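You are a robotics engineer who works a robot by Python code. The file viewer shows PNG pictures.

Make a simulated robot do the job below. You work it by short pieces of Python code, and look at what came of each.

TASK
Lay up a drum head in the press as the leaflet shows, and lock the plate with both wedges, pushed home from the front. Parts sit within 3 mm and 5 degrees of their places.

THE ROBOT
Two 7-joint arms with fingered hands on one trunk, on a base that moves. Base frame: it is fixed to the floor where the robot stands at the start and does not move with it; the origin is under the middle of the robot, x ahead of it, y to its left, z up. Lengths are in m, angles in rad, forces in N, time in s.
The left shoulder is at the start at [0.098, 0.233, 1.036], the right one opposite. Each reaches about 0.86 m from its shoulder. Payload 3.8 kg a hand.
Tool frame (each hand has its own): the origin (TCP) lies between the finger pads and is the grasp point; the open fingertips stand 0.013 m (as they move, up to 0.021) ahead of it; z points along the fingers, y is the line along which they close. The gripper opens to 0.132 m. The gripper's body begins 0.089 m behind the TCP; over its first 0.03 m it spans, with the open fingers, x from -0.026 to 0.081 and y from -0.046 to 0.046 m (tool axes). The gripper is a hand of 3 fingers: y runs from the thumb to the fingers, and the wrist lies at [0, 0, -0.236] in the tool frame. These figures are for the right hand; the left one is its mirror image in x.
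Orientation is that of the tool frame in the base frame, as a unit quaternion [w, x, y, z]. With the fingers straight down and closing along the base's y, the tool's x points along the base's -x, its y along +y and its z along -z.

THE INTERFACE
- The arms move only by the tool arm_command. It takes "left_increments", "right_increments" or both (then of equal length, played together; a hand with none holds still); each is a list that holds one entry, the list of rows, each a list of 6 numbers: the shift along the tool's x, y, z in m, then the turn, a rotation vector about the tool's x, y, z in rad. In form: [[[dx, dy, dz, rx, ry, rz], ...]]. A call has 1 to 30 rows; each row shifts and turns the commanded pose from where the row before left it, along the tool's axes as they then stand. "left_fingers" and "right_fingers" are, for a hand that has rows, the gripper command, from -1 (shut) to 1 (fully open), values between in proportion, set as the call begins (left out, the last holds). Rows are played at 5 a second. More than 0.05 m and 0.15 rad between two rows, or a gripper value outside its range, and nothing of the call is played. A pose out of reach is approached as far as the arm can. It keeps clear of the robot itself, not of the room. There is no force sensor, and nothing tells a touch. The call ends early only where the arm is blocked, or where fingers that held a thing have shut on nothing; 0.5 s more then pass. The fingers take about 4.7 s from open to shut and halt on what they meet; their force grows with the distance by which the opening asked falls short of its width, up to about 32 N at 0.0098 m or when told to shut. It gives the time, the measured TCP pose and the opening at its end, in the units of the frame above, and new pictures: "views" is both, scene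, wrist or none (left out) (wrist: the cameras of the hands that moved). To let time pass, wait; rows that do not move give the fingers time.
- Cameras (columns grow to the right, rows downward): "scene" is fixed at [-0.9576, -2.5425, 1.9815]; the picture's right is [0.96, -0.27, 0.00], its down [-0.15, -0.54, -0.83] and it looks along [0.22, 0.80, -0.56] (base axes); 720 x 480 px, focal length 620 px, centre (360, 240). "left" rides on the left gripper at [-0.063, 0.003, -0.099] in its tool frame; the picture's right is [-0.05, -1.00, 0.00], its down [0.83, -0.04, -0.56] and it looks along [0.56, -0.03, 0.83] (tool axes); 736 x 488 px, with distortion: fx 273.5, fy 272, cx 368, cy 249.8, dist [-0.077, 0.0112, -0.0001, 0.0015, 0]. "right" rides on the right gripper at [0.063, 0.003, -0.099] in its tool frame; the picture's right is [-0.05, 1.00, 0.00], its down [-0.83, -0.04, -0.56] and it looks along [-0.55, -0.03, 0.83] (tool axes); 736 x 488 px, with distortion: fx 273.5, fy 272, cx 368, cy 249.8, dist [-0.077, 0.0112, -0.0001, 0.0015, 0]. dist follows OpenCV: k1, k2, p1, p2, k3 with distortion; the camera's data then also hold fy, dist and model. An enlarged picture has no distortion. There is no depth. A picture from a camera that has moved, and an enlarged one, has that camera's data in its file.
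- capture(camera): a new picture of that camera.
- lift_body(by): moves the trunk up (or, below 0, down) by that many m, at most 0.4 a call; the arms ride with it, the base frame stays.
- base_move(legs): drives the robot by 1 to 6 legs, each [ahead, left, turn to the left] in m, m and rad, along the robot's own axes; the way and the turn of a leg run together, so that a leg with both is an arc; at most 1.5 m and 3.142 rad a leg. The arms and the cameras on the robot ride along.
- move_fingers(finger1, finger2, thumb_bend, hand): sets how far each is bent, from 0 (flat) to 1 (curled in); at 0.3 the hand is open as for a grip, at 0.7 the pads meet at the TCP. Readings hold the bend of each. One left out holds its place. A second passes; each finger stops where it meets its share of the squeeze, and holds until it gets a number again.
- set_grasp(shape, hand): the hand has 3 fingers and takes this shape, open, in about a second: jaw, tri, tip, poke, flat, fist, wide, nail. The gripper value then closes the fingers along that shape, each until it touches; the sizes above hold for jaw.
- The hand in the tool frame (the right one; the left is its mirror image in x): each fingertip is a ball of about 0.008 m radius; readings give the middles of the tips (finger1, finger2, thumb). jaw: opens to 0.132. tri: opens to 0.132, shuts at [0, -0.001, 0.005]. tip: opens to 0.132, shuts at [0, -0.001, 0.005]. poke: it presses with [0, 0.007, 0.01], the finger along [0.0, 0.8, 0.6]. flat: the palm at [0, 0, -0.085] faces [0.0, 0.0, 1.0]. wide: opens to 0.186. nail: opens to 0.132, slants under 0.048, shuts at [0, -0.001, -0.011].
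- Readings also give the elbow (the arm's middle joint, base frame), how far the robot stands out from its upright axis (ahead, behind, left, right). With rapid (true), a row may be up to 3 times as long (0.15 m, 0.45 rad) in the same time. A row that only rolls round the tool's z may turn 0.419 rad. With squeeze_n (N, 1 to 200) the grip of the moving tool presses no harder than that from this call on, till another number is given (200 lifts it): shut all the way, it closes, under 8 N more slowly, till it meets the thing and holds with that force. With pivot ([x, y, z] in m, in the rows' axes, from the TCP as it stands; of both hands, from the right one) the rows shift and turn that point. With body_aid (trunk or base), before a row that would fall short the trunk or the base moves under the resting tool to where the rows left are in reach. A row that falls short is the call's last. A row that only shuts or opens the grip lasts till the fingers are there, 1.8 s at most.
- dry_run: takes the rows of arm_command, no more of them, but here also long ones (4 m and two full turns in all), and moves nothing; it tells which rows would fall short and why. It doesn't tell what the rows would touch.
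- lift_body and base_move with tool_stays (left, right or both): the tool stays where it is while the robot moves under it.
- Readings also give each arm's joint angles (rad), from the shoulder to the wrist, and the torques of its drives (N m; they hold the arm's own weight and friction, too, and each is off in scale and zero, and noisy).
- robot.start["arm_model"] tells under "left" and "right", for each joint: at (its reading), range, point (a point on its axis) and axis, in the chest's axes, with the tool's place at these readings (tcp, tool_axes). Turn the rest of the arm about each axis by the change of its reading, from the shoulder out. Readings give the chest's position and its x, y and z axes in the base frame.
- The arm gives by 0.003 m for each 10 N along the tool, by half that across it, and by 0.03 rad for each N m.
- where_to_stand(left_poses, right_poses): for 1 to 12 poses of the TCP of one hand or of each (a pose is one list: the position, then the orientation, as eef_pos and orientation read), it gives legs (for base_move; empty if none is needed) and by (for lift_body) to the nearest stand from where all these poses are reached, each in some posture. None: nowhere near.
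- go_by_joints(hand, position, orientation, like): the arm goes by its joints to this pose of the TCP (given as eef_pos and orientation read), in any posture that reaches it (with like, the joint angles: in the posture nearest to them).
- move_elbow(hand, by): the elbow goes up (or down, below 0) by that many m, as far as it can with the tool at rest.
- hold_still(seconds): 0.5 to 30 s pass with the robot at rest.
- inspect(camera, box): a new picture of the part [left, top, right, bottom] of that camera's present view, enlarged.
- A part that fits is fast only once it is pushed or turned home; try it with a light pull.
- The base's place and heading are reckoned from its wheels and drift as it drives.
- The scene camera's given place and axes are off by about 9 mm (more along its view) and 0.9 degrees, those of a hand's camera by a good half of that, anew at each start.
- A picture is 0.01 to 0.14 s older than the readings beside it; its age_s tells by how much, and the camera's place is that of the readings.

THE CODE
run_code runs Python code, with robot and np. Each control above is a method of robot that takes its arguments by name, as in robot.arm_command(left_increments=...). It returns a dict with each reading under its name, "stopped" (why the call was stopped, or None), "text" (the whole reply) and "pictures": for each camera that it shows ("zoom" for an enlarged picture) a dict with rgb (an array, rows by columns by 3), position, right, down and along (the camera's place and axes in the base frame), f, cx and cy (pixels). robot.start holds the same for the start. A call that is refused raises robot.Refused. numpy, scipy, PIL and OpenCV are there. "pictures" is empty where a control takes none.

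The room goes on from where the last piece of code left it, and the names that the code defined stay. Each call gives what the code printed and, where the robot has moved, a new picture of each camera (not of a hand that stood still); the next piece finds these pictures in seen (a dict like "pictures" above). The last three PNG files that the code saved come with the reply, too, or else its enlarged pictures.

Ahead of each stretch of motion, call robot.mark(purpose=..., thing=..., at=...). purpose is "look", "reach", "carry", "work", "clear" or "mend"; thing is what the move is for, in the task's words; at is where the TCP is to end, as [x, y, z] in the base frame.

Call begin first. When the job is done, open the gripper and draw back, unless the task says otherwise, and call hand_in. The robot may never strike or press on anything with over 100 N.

Request:
begin()

```text
The code runs in /workdir/runs/start0.
clock: 0.0
left_eef_pos: [0.507, -0.0119, 0.9882]
left_orientation: [0.002, -0.001, 1.0, 0.0]
left_width: 0.132
left_shape: jaw
left_bend: [0.3, 0.3, 0.3]
left_fingertips: [[-0.0122, 0.0741, 0.0046], [0.012, 0.0743, 0.0055], [-0.0003, -0.0741, 0.0035]]
left_joint angles: [2.271, 0.639, -1.033, 1.401, -1.405, 1.932, -0.244]
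left_joint torques: [17.5, 3.99, 5.32, -0.91, 0.16, 0.0, 0.03]
left_elbow: [0.4119, 0.2517, 1.1145]
right_eef_pos: [0.2721, -0.3964, 1.0328]
right_orientation: [0.0, 0.0, 1.0, 0.0]
right_width: 0.1318
right_shape: jaw
right_bend: [0.3, 0.3, 0.3]
right_fingertips: [[0.0118, 0.0737, 0.005], [-0.0123, 0.0739, 0.0051], [0.0004, -0.0742, 0.0034]]
right_joint angles: [-0.955, 1.646, 2.18, 2.122, -0.935, 2.011, 2.283]
right_joint torques: [0.89, 0.01, 6.3, -2.26, 0.06, 0.02, 0.04]
right_elbow: [0.0553, -0.5462, 1.1295]
trunk travel left (down, up): [-0.327, 0.155]
robot x, y, heading: [0.0006, -0.0023, 0.0]
stands out: [0.594, 0.283, 0.32, 0.625]
chest position: [0.0502, 0.0003, 1.0266]
chest axes: [[0.8587, 0.0, -0.5125], [0.0, 1.0, 0.0], [0.5125, 0.0, 0.8587]]
at 0 s; pictures: scene, right, left
```

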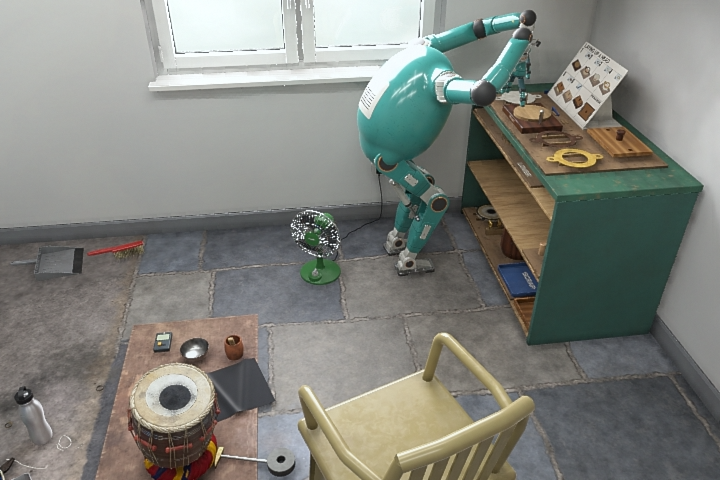

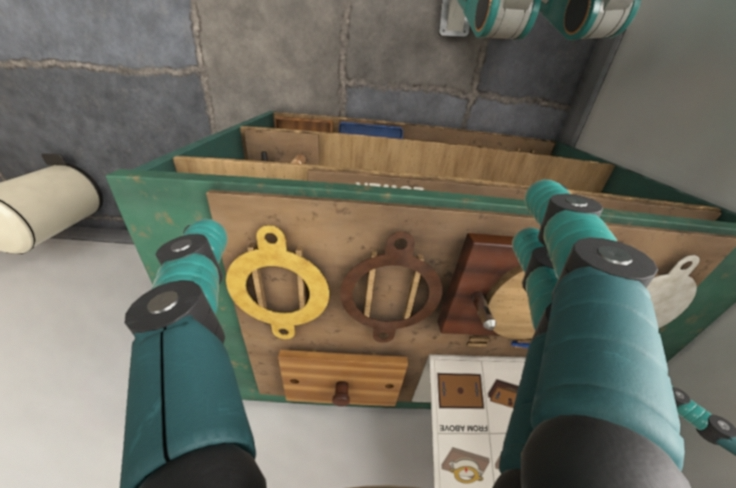

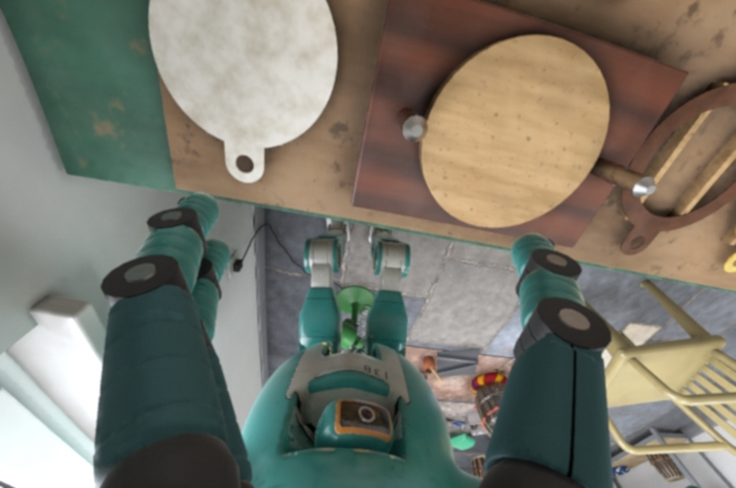

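```python
print(robot.start.keys())
for k,v in robot.start['pictures'].items():
    print(k,{a:(b if a!='rgb' else b.shape) for a,b in v.items()})
print(robot.start['arm_model'])
from PIL import Image
def zoom(cam,box,name):
    r=robot.inspect(camera=cam,box=box)
    p=r['pictures']['zoom']
    Image.fromarray(p['rgb']).save(name+'.png')
    return p
z1=zoom('scene',[540,35,640,135],'z1')
z2=zoom('scene',[480,75,670,185],'z2')
z3=zoom('right',[400,340,560,488],'z3')
print({a:(b if a!='rgb' else b.shape) for a,b in z1.items()})
```

```text
dict_keys(['stopped', 'text', 'clock', 'left_eef_pos', 'left_orientation', 'left_width', 'left_shape', 'left_bend', 'left_fingertips', 'left_joint angles', 'left_joint torques', 'left_elbow', 'right_eef_pos', 'right_orientation', 'right_width', 'right_shape', 'right_bend', 'right_fingertips', 'right_joint angles', 'right_joint torques', 'right_elbow', 'trunk travel left (down, up)', 'robot x, y, heading', 'stands out', 'chest position', 'chest axes', 'pictures', 'arm_model'])
scene {'position': array([-0.9576, -2.5425,  1.9815]), 'right': array([ 0.9634, -0.2681,  0.    ]), 'down': array([-0.1503, -0.5402, -0.828 ]), 'along': array([ 0.222 ,  0.7977, -0.5608]), 'f': 619.6, 'cx': 360.0, 'cy': 240.0, 'age_s': 0.112, 'rgb': (480, 720, 3)}
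right {'position': array([ 0.2077, -0.3942,  1.132 ]), 'right': array([ 5.090e-02,  9.987e-01, -9.000e-04]), 'down': array([ 0.8302, -0.0418,  0.5559]), 'along': array([ 0.5551, -0.029 , -0.8312]), 'f': 273.5, 'cx': 368.0, 'cy': 249.8, 'fy': 272.0, 'dist': array([-0.077 ,  0.0112, -0.0001,  0.0015,  0.    ]), 'model': 'radial', 'age_s': 0.132, 'rgb': (488, 736, 3)}
left {'position': array([ 0.5686, -0.009 ,  1.0865]), 'right': array([ 5.030e-02, -9.987e-01,  8.000e-04]), 'down': array([-0.8312, -0.0415,  0.5543]), 'along': array([-0.5536, -0.0286, -0.8322]), 'f': 273.5, 'cx': 368.0, 'cy': 249.8, 'fy': 272.0, 'dist': array([-0.077 ,  0.0112, -0.0001,  0.0015,  0.    ]), 'model': 'radial', 'age_s': 0.119, 'rgb': (488, 736, 3)}
{'left': {'at': [2.2705, 0.63862, -1.03393, 1.4015, -1.40482, 1.9326, -0.24382], 'range': [[-1.15192, 2.96706], [-0.40143, 2.56563], [-2.56563, 2.56563], [0.03491, 2.51327], [-2.86234, 2.86234], [-2.00713, 2.00713], [-3.00197, 3.00197]], 'point': [[0.02, 0.1739, 0.0], [0.0356, 0.233, 0.032], [0.1054, 0.2463, 0.0977], [0.2649, 0.2495, 0.26], [0.2877, 0.1718, 0.3182], [0.2902, -0.0119, 0.4031], [0.3184, -0.0119, 0.3559]], 'axis': [[0.0, -0.9553, -0.2955], [-0.644, -0.2261, 0.7308], [-0.7215, -0.1379, -0.6785], [0.6834, -0.2989, -0.666], [-0.0122, 0.9076, -0.4198], [0.8328, 0.2415, 0.4981], [-0.5132, 0.0, 0.8582]], 'slides': [False, False, False, False, False, False, False], 'tcp': [0.4115, -0.0118, 0.2003], 'tool_axes': [[-0.8582, -0.0001, -0.5132], [-0.0001, 1.0, 0.0], [0.5132, 0.0, -0.8582]]}, 'right': {'at': [-0.95504, 1.64497, 2.18009, 2.12232, -0.93532, 2.00992, 2.28376], 'range': [[-1.15192, 2.96706], [-0.40143, 2.56563], [-2.56563, 2.56563], [0.03491, 2.51327], [-2.86234, 2.86234], [-2.00713, 2.00713], [-3.00197, 3.00197]], 'point': [[0.02, -0.1739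, 0.0], [0.0034, -0.2404, 0.0082], [-0.0143, -0.3341, 0.0241], [-0.0461, -0.5499, 0.0891], [-0.0104, -0.5164, 0.176], [0.0644, -0.3966, 0.3209], [0.0926, -0.3966, 0.2736]], 'axis': [[0.0, -0.9553, 0.2955], [-0.5775, 0.2412, 0.7799], [-0.1828, -0.9693, 0.1645], [-0.929, 0.225, 0.2939], [0.3699, 0.5923, 0.7158], [-0.5618, 0.7562, -0.3354], [0.5124, -0.0002, -0.8587]], 'slides': [False, False, False, False, False, False, False], 'tcp': [0.1855, -0.3966, 0.1179], 'tool_axes': [[-0.8587, -0.0003, -0.5124], [-0.0002, 1.0, -0.0003], [0.5124, -0.0002, -0.8587]]}}
{'position': array([-0.9576, -2.5425,  1.9815]), 'right': array([ 0.9634, -0.2681,  0.    ]), 'down': array([-0.1503, -0.5402, -0.828 ]), 'along': array([ 0.222 ,  0.7977, -0.5608]), 'f': 2973.8, 'cx': -744.0, 'cy': 984.0, 'age_s': 0.112, 'rgb': (480, 720, 3)}
at 0 s; pictures: z1.png, z2.png, z3.png
```

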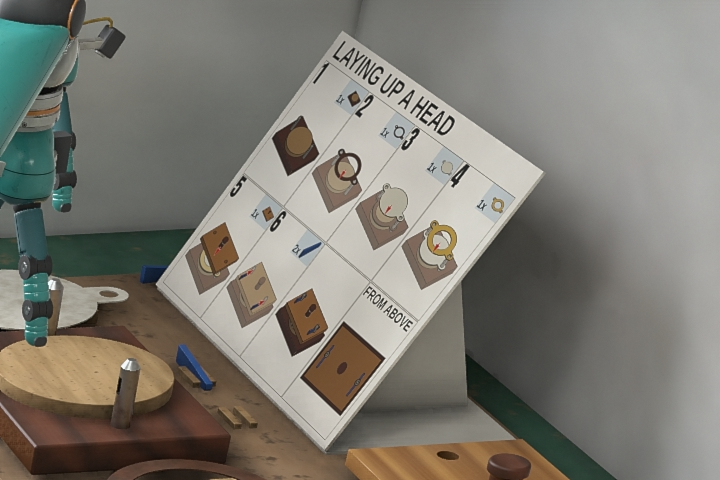

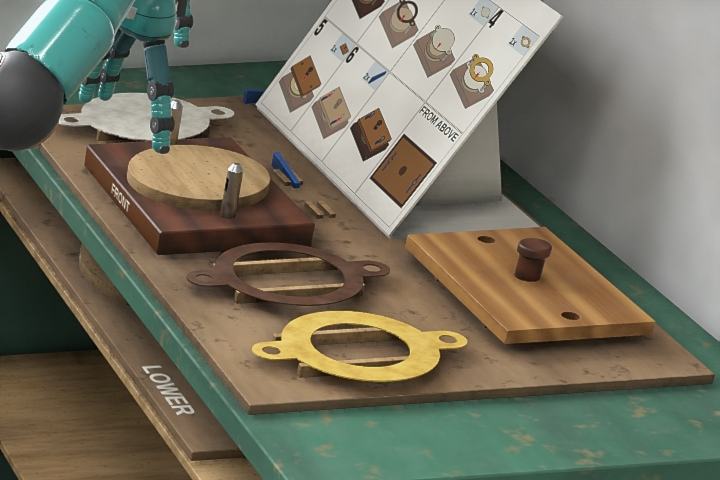

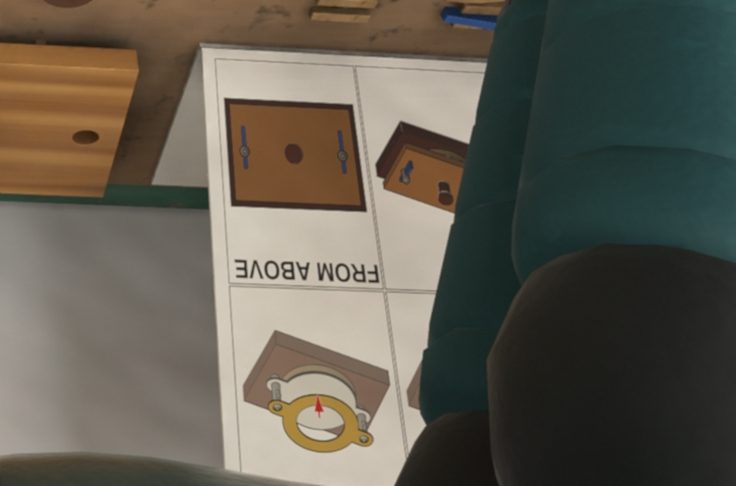

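```python
import cv2
def zm(cam,box):
    return robot.inspect(camera=cam,box=box)['pictures']['zoom']
p=zm('scene',[545,38,635,132])
print(p['f'],p['cx'],p['cy'])
def remap_pts(pts,pa,pb):
    pts=np.array(pts,float)
    return (pts-[pa['cx'],pa['cy']])/pa['f']*pb['f']+[pb['cx'],pb['cy']]
c=[[343,32],[544,173],[326,452],[156,286]]
acc=None
outs=[]
for box in ([545,38,635,98],[545,76,635,136]):
  acc=0
  for i in range(3):
    p=zm('scene',box)
    src=remap_pts(c,z1,p).astype(np.float32)
    H=cv2.getPerspectiveTransform(src,np.float32([[0,0],[1400,0],[1400,1000],[0,1000]]))
    acc=acc+cv2.warpPerspective(p['rgb'],H,(1400,1000),flags=cv2.INTER_CUBIC).astype(float)/3
  outs.append(acc)
out=np.where(outs[0].sum(2,keepdims=True)>outs[1].sum(2,keepdims=True),outs[0],outs[1])
Image.fromarray(out.astype(np.uint8)).save('leaf.png')
zoom('scene',[490,90,590,150],'z2');
zoom('scene',[520,120,620,180],'z3');
```

```text
3163.7 -814.5 1031.5
at 0 s; pictures: leaf.png, z2.png, z3.png
```

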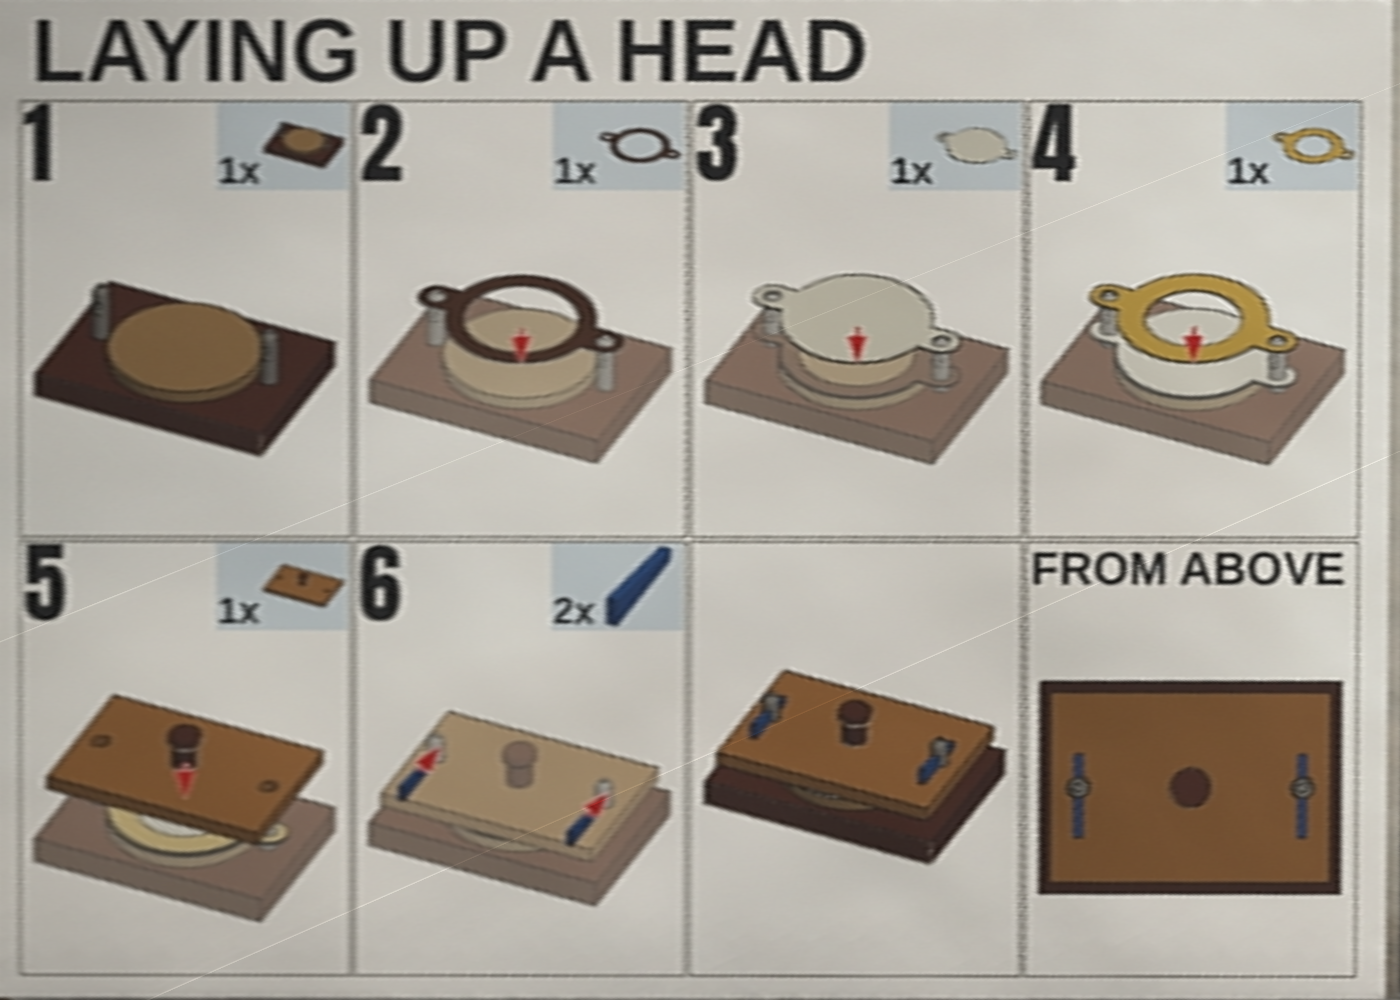

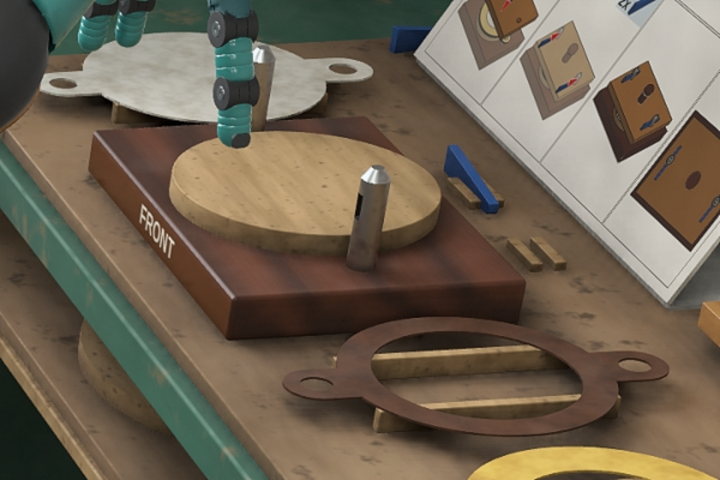

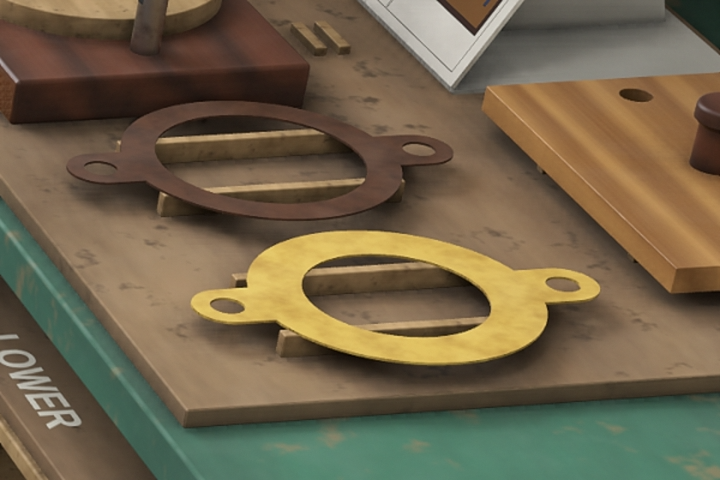

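```python
zA=zoom('scene',[525,85,585,125],'z1');
zB=zoom('right',[200,180,540,420],'z2');
zC=zoom('left',[330,0,736,270],'z3');
```

```text
at 0 s; pictures: z1.png, z2.png, z3.png
```

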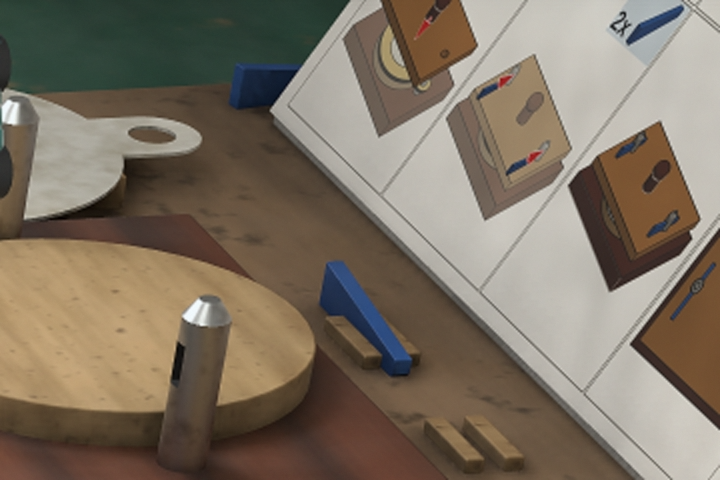

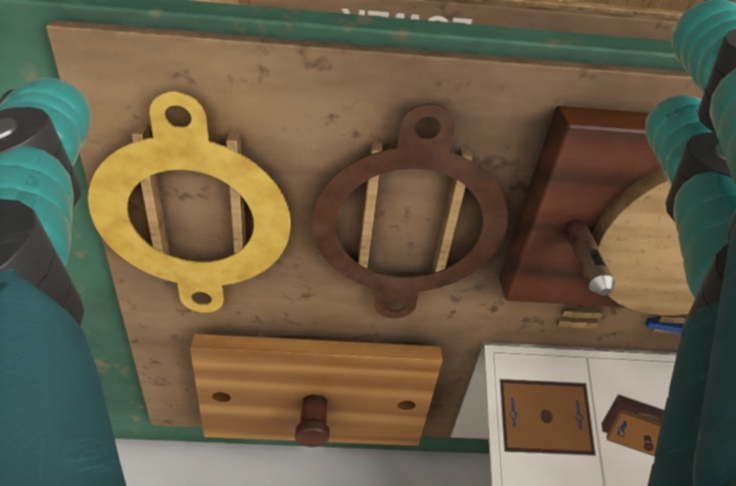

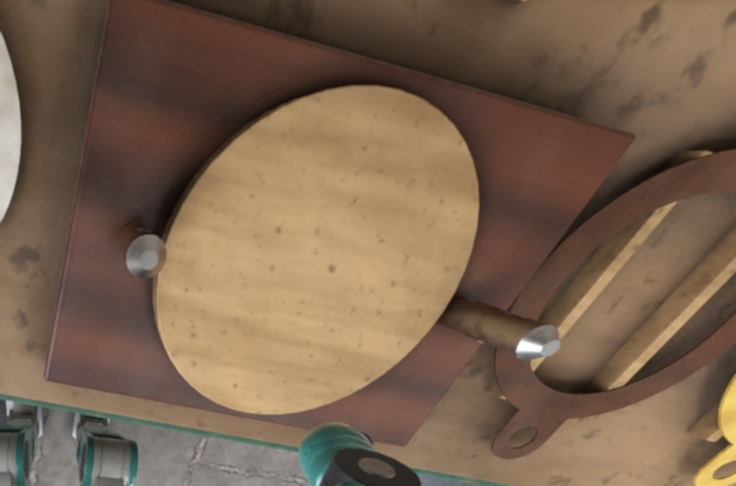

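```python
zD=zoom('scene',[450,100,630,320],'z1');
zE=zoom('right',[420,290,560,380],'z2');
zF=zoom('left',[60,0,400,230],'z3');
```

```text
at 0 s; pictures: z1.png, z2.png, z3.png
```

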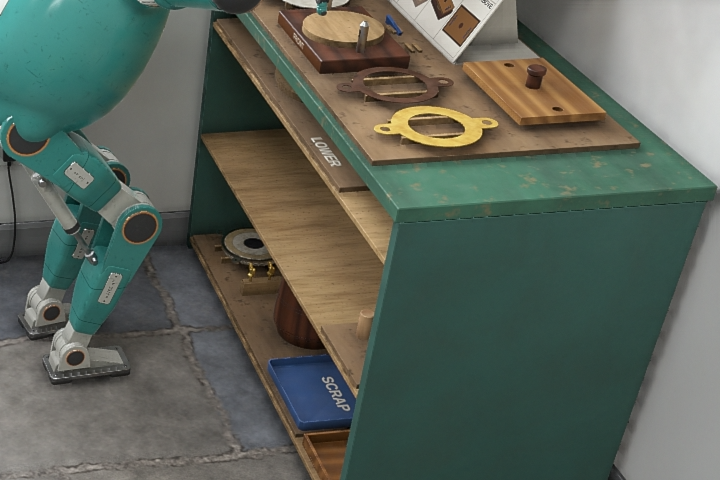

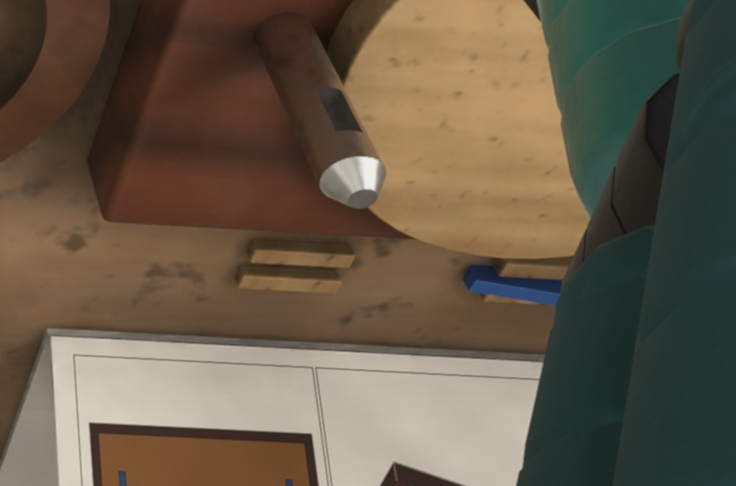

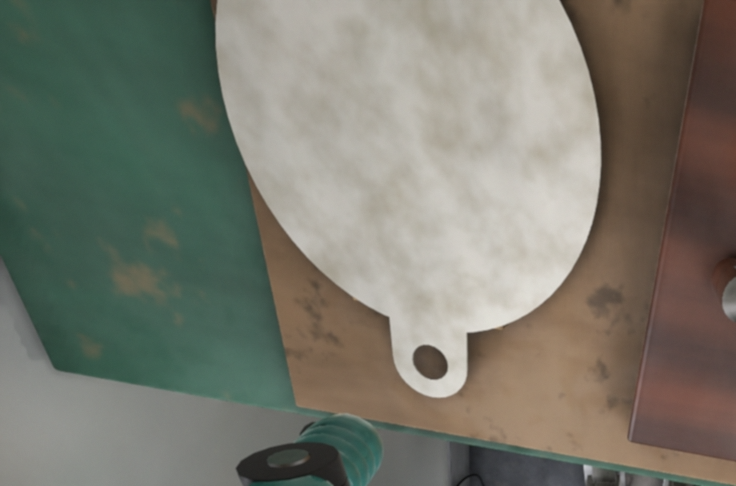

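```python
np.set_printoptions(precision=4,suppress=True)
def ray(p,uv):
    u,v=uv
    if 'dist' in p and p.get('dist') is not None:
        K=np.array([[p['f'],0,p['cx']],[0,p['fy'],p['cy']],[0,0,1.]])
        x,y=cv2.undistortPointsIter(np.array([[[u,v]]],float),K,np.array(p['dist']),None,None,(3,100,1e-10))[0,0]
    else:
        x=(u-p['cx'])/p['f'];y=(v-p['cy'])/p.get('fy',p['f'])
    d=x*np.array(p['right'])+y*np.array(p['down'])+np.array(p['along'])
    return np.array(p['position']),d/np.linalg.norm(d)
def tri(*obs):
    A=np.zeros((3,3));b=np.zeros(3);R=[]
    for p,uv in obs:
        o,d=ray(p,uv);M=np.eye(3)-np.outer(d,d);A+=M;b+=M@o;R.append((o,M))
    X=np.linalg.solve(A,b)
    return X,[round(float(np.linalg.norm(M@(X-o))),4) for o,M in R]
def onz(p,uv,z):
    o,d=ray(p,uv);return o+d*(z-o[2])/d[2]
def proj(p,X):
    X=np.atleast_2d(X)-np.array(p['position'])
    x=X@np.array(p['right']);y=X@np.array(p['down']);z=X@np.array(p['along'])
    if 'dist' in p and p.get('dist') is not None:
        K=np.array([[p['f'],0,p['cx']],[0,p['fy'],p['cy']],[0,0,1.]])
        return cv2.projectPoints(np.c_[x,y,z].reshape(-1,1,3),np.zeros(3),np.zeros(3),K,np.array(p['dist']))[0].reshape(-1,2)
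    return np.c_[x/z*p['f']+p['cx'],y/z*p.get('fy',p['f'])+p['cy']]
for z in (zA,zB,zC,zE,zF): print({a:b for a,b in z.items() if a in('f','fy','cx','cy','dist')})
print('Rpost',tri((zE,(362,199)),(zC,(550,348))),tri((zA,(207,299)),(zE,(362,199)),(zC,(550,348))))
print('Lpost',tri((zA,(17,100)),(zC,(148,259))))
print('press back right top',tri((zE,(105,220)),(zC,(634,135))))
print('press front right top',tri((zB,(569,125)),(zC,(406,445))))
print('dark near hole',tri((zB,(427,127)),(zC,(522,437))))
print('yellow near hole',tri((zB,(178,116)),(zC,(724,473))))
```

```text
{'f': 7434.6, 'cx': -1980.0, 'cy': 1860.0}
{'f': 521.5, 'cx': 365.3, 'cy': 138.8}
{'f': 428.1, 'cx': 71.3, 'cy': 450.3}
{'f': 1341.4, 'cx': -256.3, 'cy': -195.1}
{'f': 494.0, 'cx': 658.9, 'cy': 522.3}
Rpost (array([ 0.5072, -0.2417,  0.8888]), [0.0002, 0.0002]) (array([ 0.5148, -0.239 ,  0.8981]), [0.0184, 0.0124, 0.0077])
Lpost (array([ 0.5468, -0.0426,  0.9149]), [0.0067, 0.0067])
press back right top (array([ 0.5951, -0.2878,  0.8228]), [0.0001, 0.0001])
press front right top (array([ 0.41  , -0.2624,  0.8233]), [0.0006, 0.0006])
dark near hole (array([ 0.4142, -0.3598,  0.8106]), [0.0001, 0.0001])
yellow near hole (array([ 0.3924, -0.5365,  0.815 ]), [0.0009, 0.0009])
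at 0 s; pictures: none, as the robot has not moved
```

```python
def ortho(p,z,xr=(0.33,0.9),yr=(-0.7,0.3),res=0.0007,grid=0.05):
    xs=np.arange(xr[1],xr[0],-res);ys=np.arange(yr[1],yr[0],-res)
    X,Y=np.meshgrid(xs,ys,indexing='ij')
    P=np.c_[X.ravel(),Y.ravel(),np.full(X.size,z)]
    Q=P-np.array(p['position']);x=Q@p['right'];y=Q@p['down'];w=Q@p['along']
    x/=w;y/=w
    bad=w<0.01
    if p.get('dist') is not None:
        k1,k2,p1,p2,k3=p['dist'];r2=x*x+y*y;bad|=r2>4.5
        s=1+k1*r2+k2*r2**2
        x,y=x*s+2*p1*x*y+p2*(r2+2*x*x),y*s+p1*(r2+2*y*y)+2*p2*x*y
    u=x*p['f']+p['cx'];v=y*p.get('fy',p['f'])+p['cy'];u[bad]=-10
    im=cv2.remap(p['rgb'],u.reshape(X.shape).astype(np.float32),v.reshape(X.shape).astype(np.float32),cv2.INTER_CUBIC)
    if grid:
        ov=im.copy()
        for gx in np.arange(np.ceil(xr[0]/grid)*grid,xr[1],grid):
            r=int(round((xr[1]-gx)/res));cv2.line(ov,(0,r),(im.shape[1],r),(0,255,255),1);cv2.putText(im,'%.2f'%gx,(2,r-2),0,0.4,(255,255,0),1);cv2.putText(ov,'%.2f'%gx,(2,r-2),0,0.4,(255,255,0),1)
        for gy in np.arange(np.ceil(yr[0]/grid)*grid,yr[1],grid):
            c=int(round((yr[1]-gy)/res));cv2.line(ov,(c,0),(c,im.shape[0]),(0,255,255),1);cv2.putText(im,'%.2f'%gy,(c+2,12),0,0.4,(255,255,0),1);cv2.putText(ov,'%.2f'%gy,(c+2,12),0,0.4,(255,255,0),1)
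        im=cv2.addWeighted(im,0.7,ov,0.3,0)
    return im
def save(im,n): Image.fromarray(np.ascontiguousarray(im)).save(n+'.png')
S0=robot.start['pictures']
save(ortho(S0['right'],0.812),'o1');save(ortho(S0['left'],0.812),'o2')
save(ortho(z2,0.85) if False else ortho(zC,0.823,(0.35,0.7),(-0.4,0.05),0.0005),'o3')
```

```text
at 0 s; pictures: o1.png, o2.png, o3.png
```

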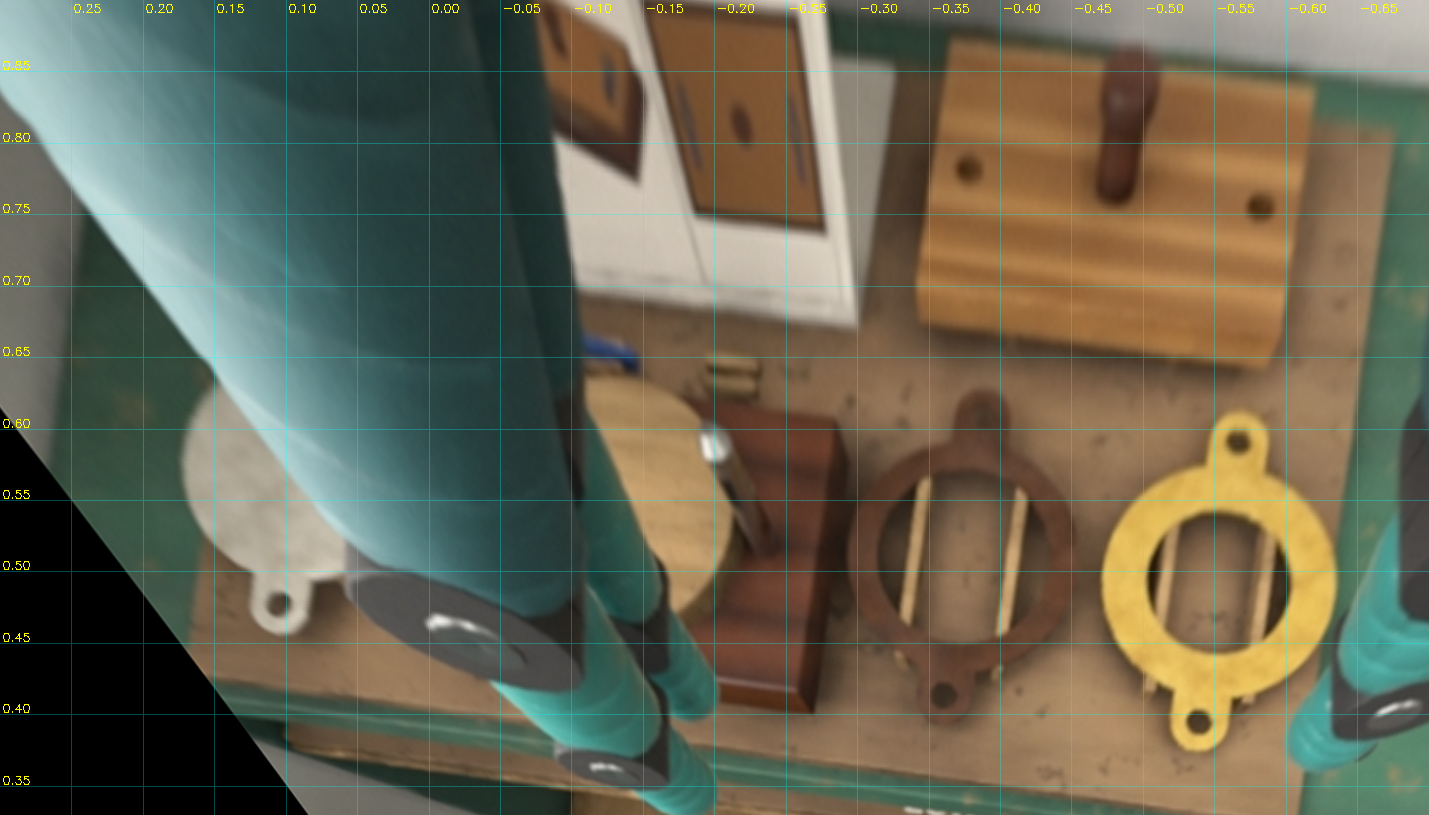

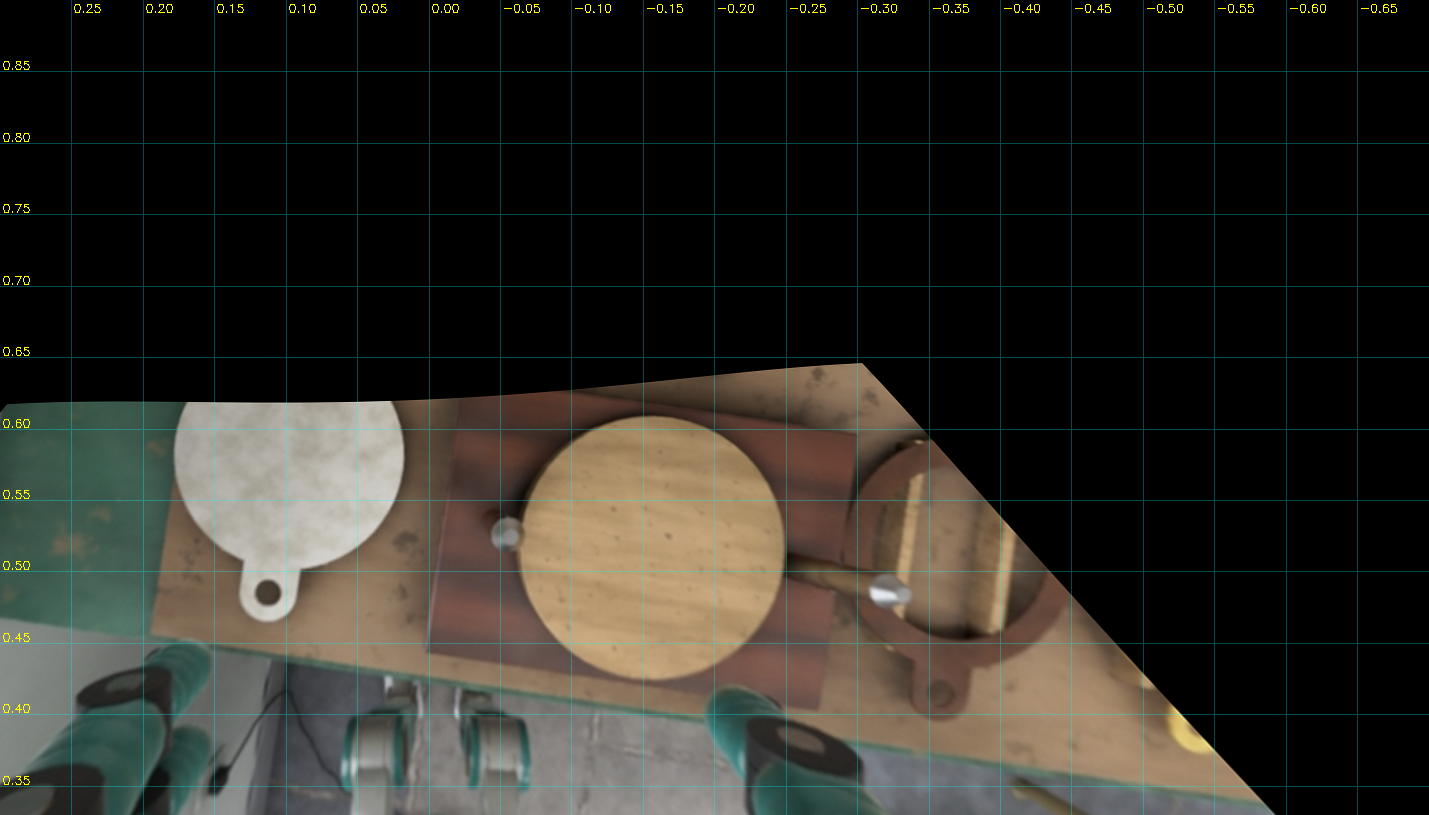

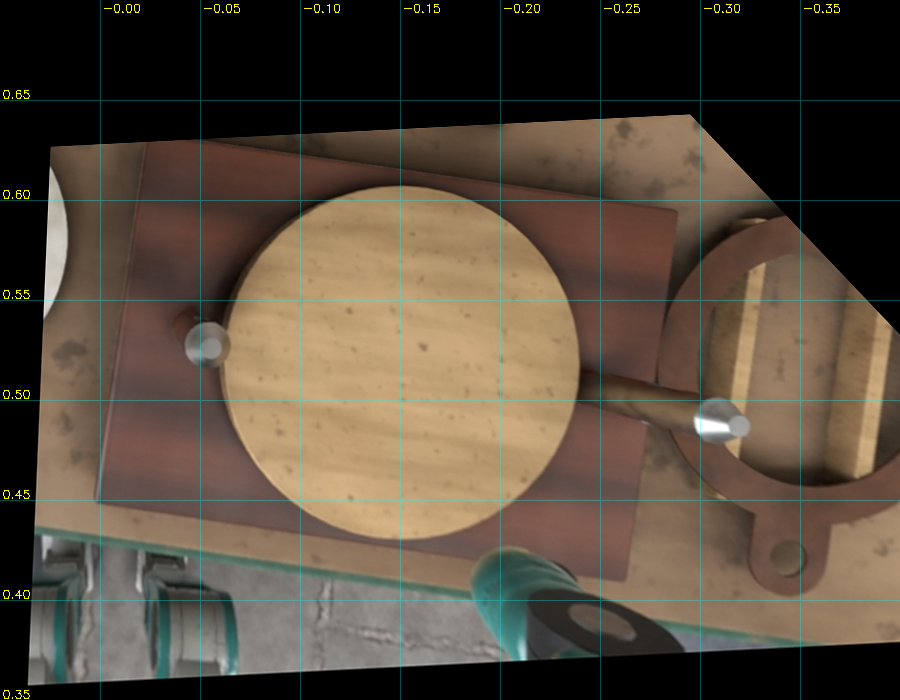

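```python
import time
from scipy.spatial.transform import Rotation as Rot
def q2R(q): return Rot.from_quat([q[1],q[2],q[3],q[0]]).as_matrix()
def R2q(R):
    q=Rot.from_matrix(R).as_quat();return [float(q[3]),float(q[0]),float(q[1]),float(q[2])]
def mosaic(cam,boxes,f,xr,yr):
    W=int((xr[1]-xr[0])*f);H=int((yr[1]-yr[0])*f);cx=-xr[0]*f;cy=-yr[0]*f
    acc=np.zeros((H,W,3),np.float32);wt=np.zeros((H,W),np.float32)
    for b in boxes:
        r=robot.inspect(camera=cam,box=[int(x) for x in b]);p=r['pictures']['zoom']
        s=f/p['f'];M=np.float32([[s,0,cx-0.5-s*(p['cx']-0.5)],[0,s,cy-0.5-s*(p['cy']-0.5)]])
        h,w=p['rgb'].shape[:2]
        w0=np.outer(np.minimum(np.minimum(np.arange(h),np.arange(h)[::-1]),30),np.minimum(np.minimum(np.arange(w),np.arange(w)[::-1]),30)).astype(np.float32)
        ww=cv2.warpAffine(w0,M,(W,H))
        acc+=cv2.warpAffine(p['rgb'],M,(W,H),flags=cv2.INTER_CUBIC,borderMode=cv2.BORDER_REPLICATE).astype(np.float32)*ww[...,None];wt+=ww
    out={k:np.array(p[k]) for k in('position','right','down','along')}
    out.update(f=f,cx=cx,cy=cy,rgb=(acc/np.maximum(wt,1e-6)[...,None]).clip(0,255).astype(np.uint8),cam=cam,keys=list(r.keys()))
    return out
def snap(cam):
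    if cam=='scene':
        return mosaic(cam,[[x,y,x+120,y+80] for x in(475,565) for y in (45,105)],3717.,((475-360)/619.6,(685-360)/619.6),((45-240)/619.6,(185-240)/619.6))
    bs=[[x,y,x+208,y+138] for x in np.linspace(0,736-208,4) for y in np.linspace(0,488-138,4)]
    return mosaic(cam,bs,820.,(-1.6,1.6),(-1.05,1.0))
t=time.time()
V={}
V['r0']=snap('right');V['l0']=snap('left');V['s0']=snap('scene')
print(time.time()-t,V['r0']['keys'])
save(cv2.resize(V['r0']['rgb'],None,fx=0.6,fy=0.6,interpolation=cv2.INTER_AREA),'o1');save(cv2.resize(V['l0']['rgb'],None,fx=0.6,fy=0.6,interpolation=cv2.INTER_AREA),'o2');save(V['s0']['rgb'],'o3')
```

```text
36.73535919189453 ['stopped', 'text', '2.85 times; it has an f, cx and cy of its own', 'pictures']
at 0 s; pictures: o1.png, o2.png, o3.png
```

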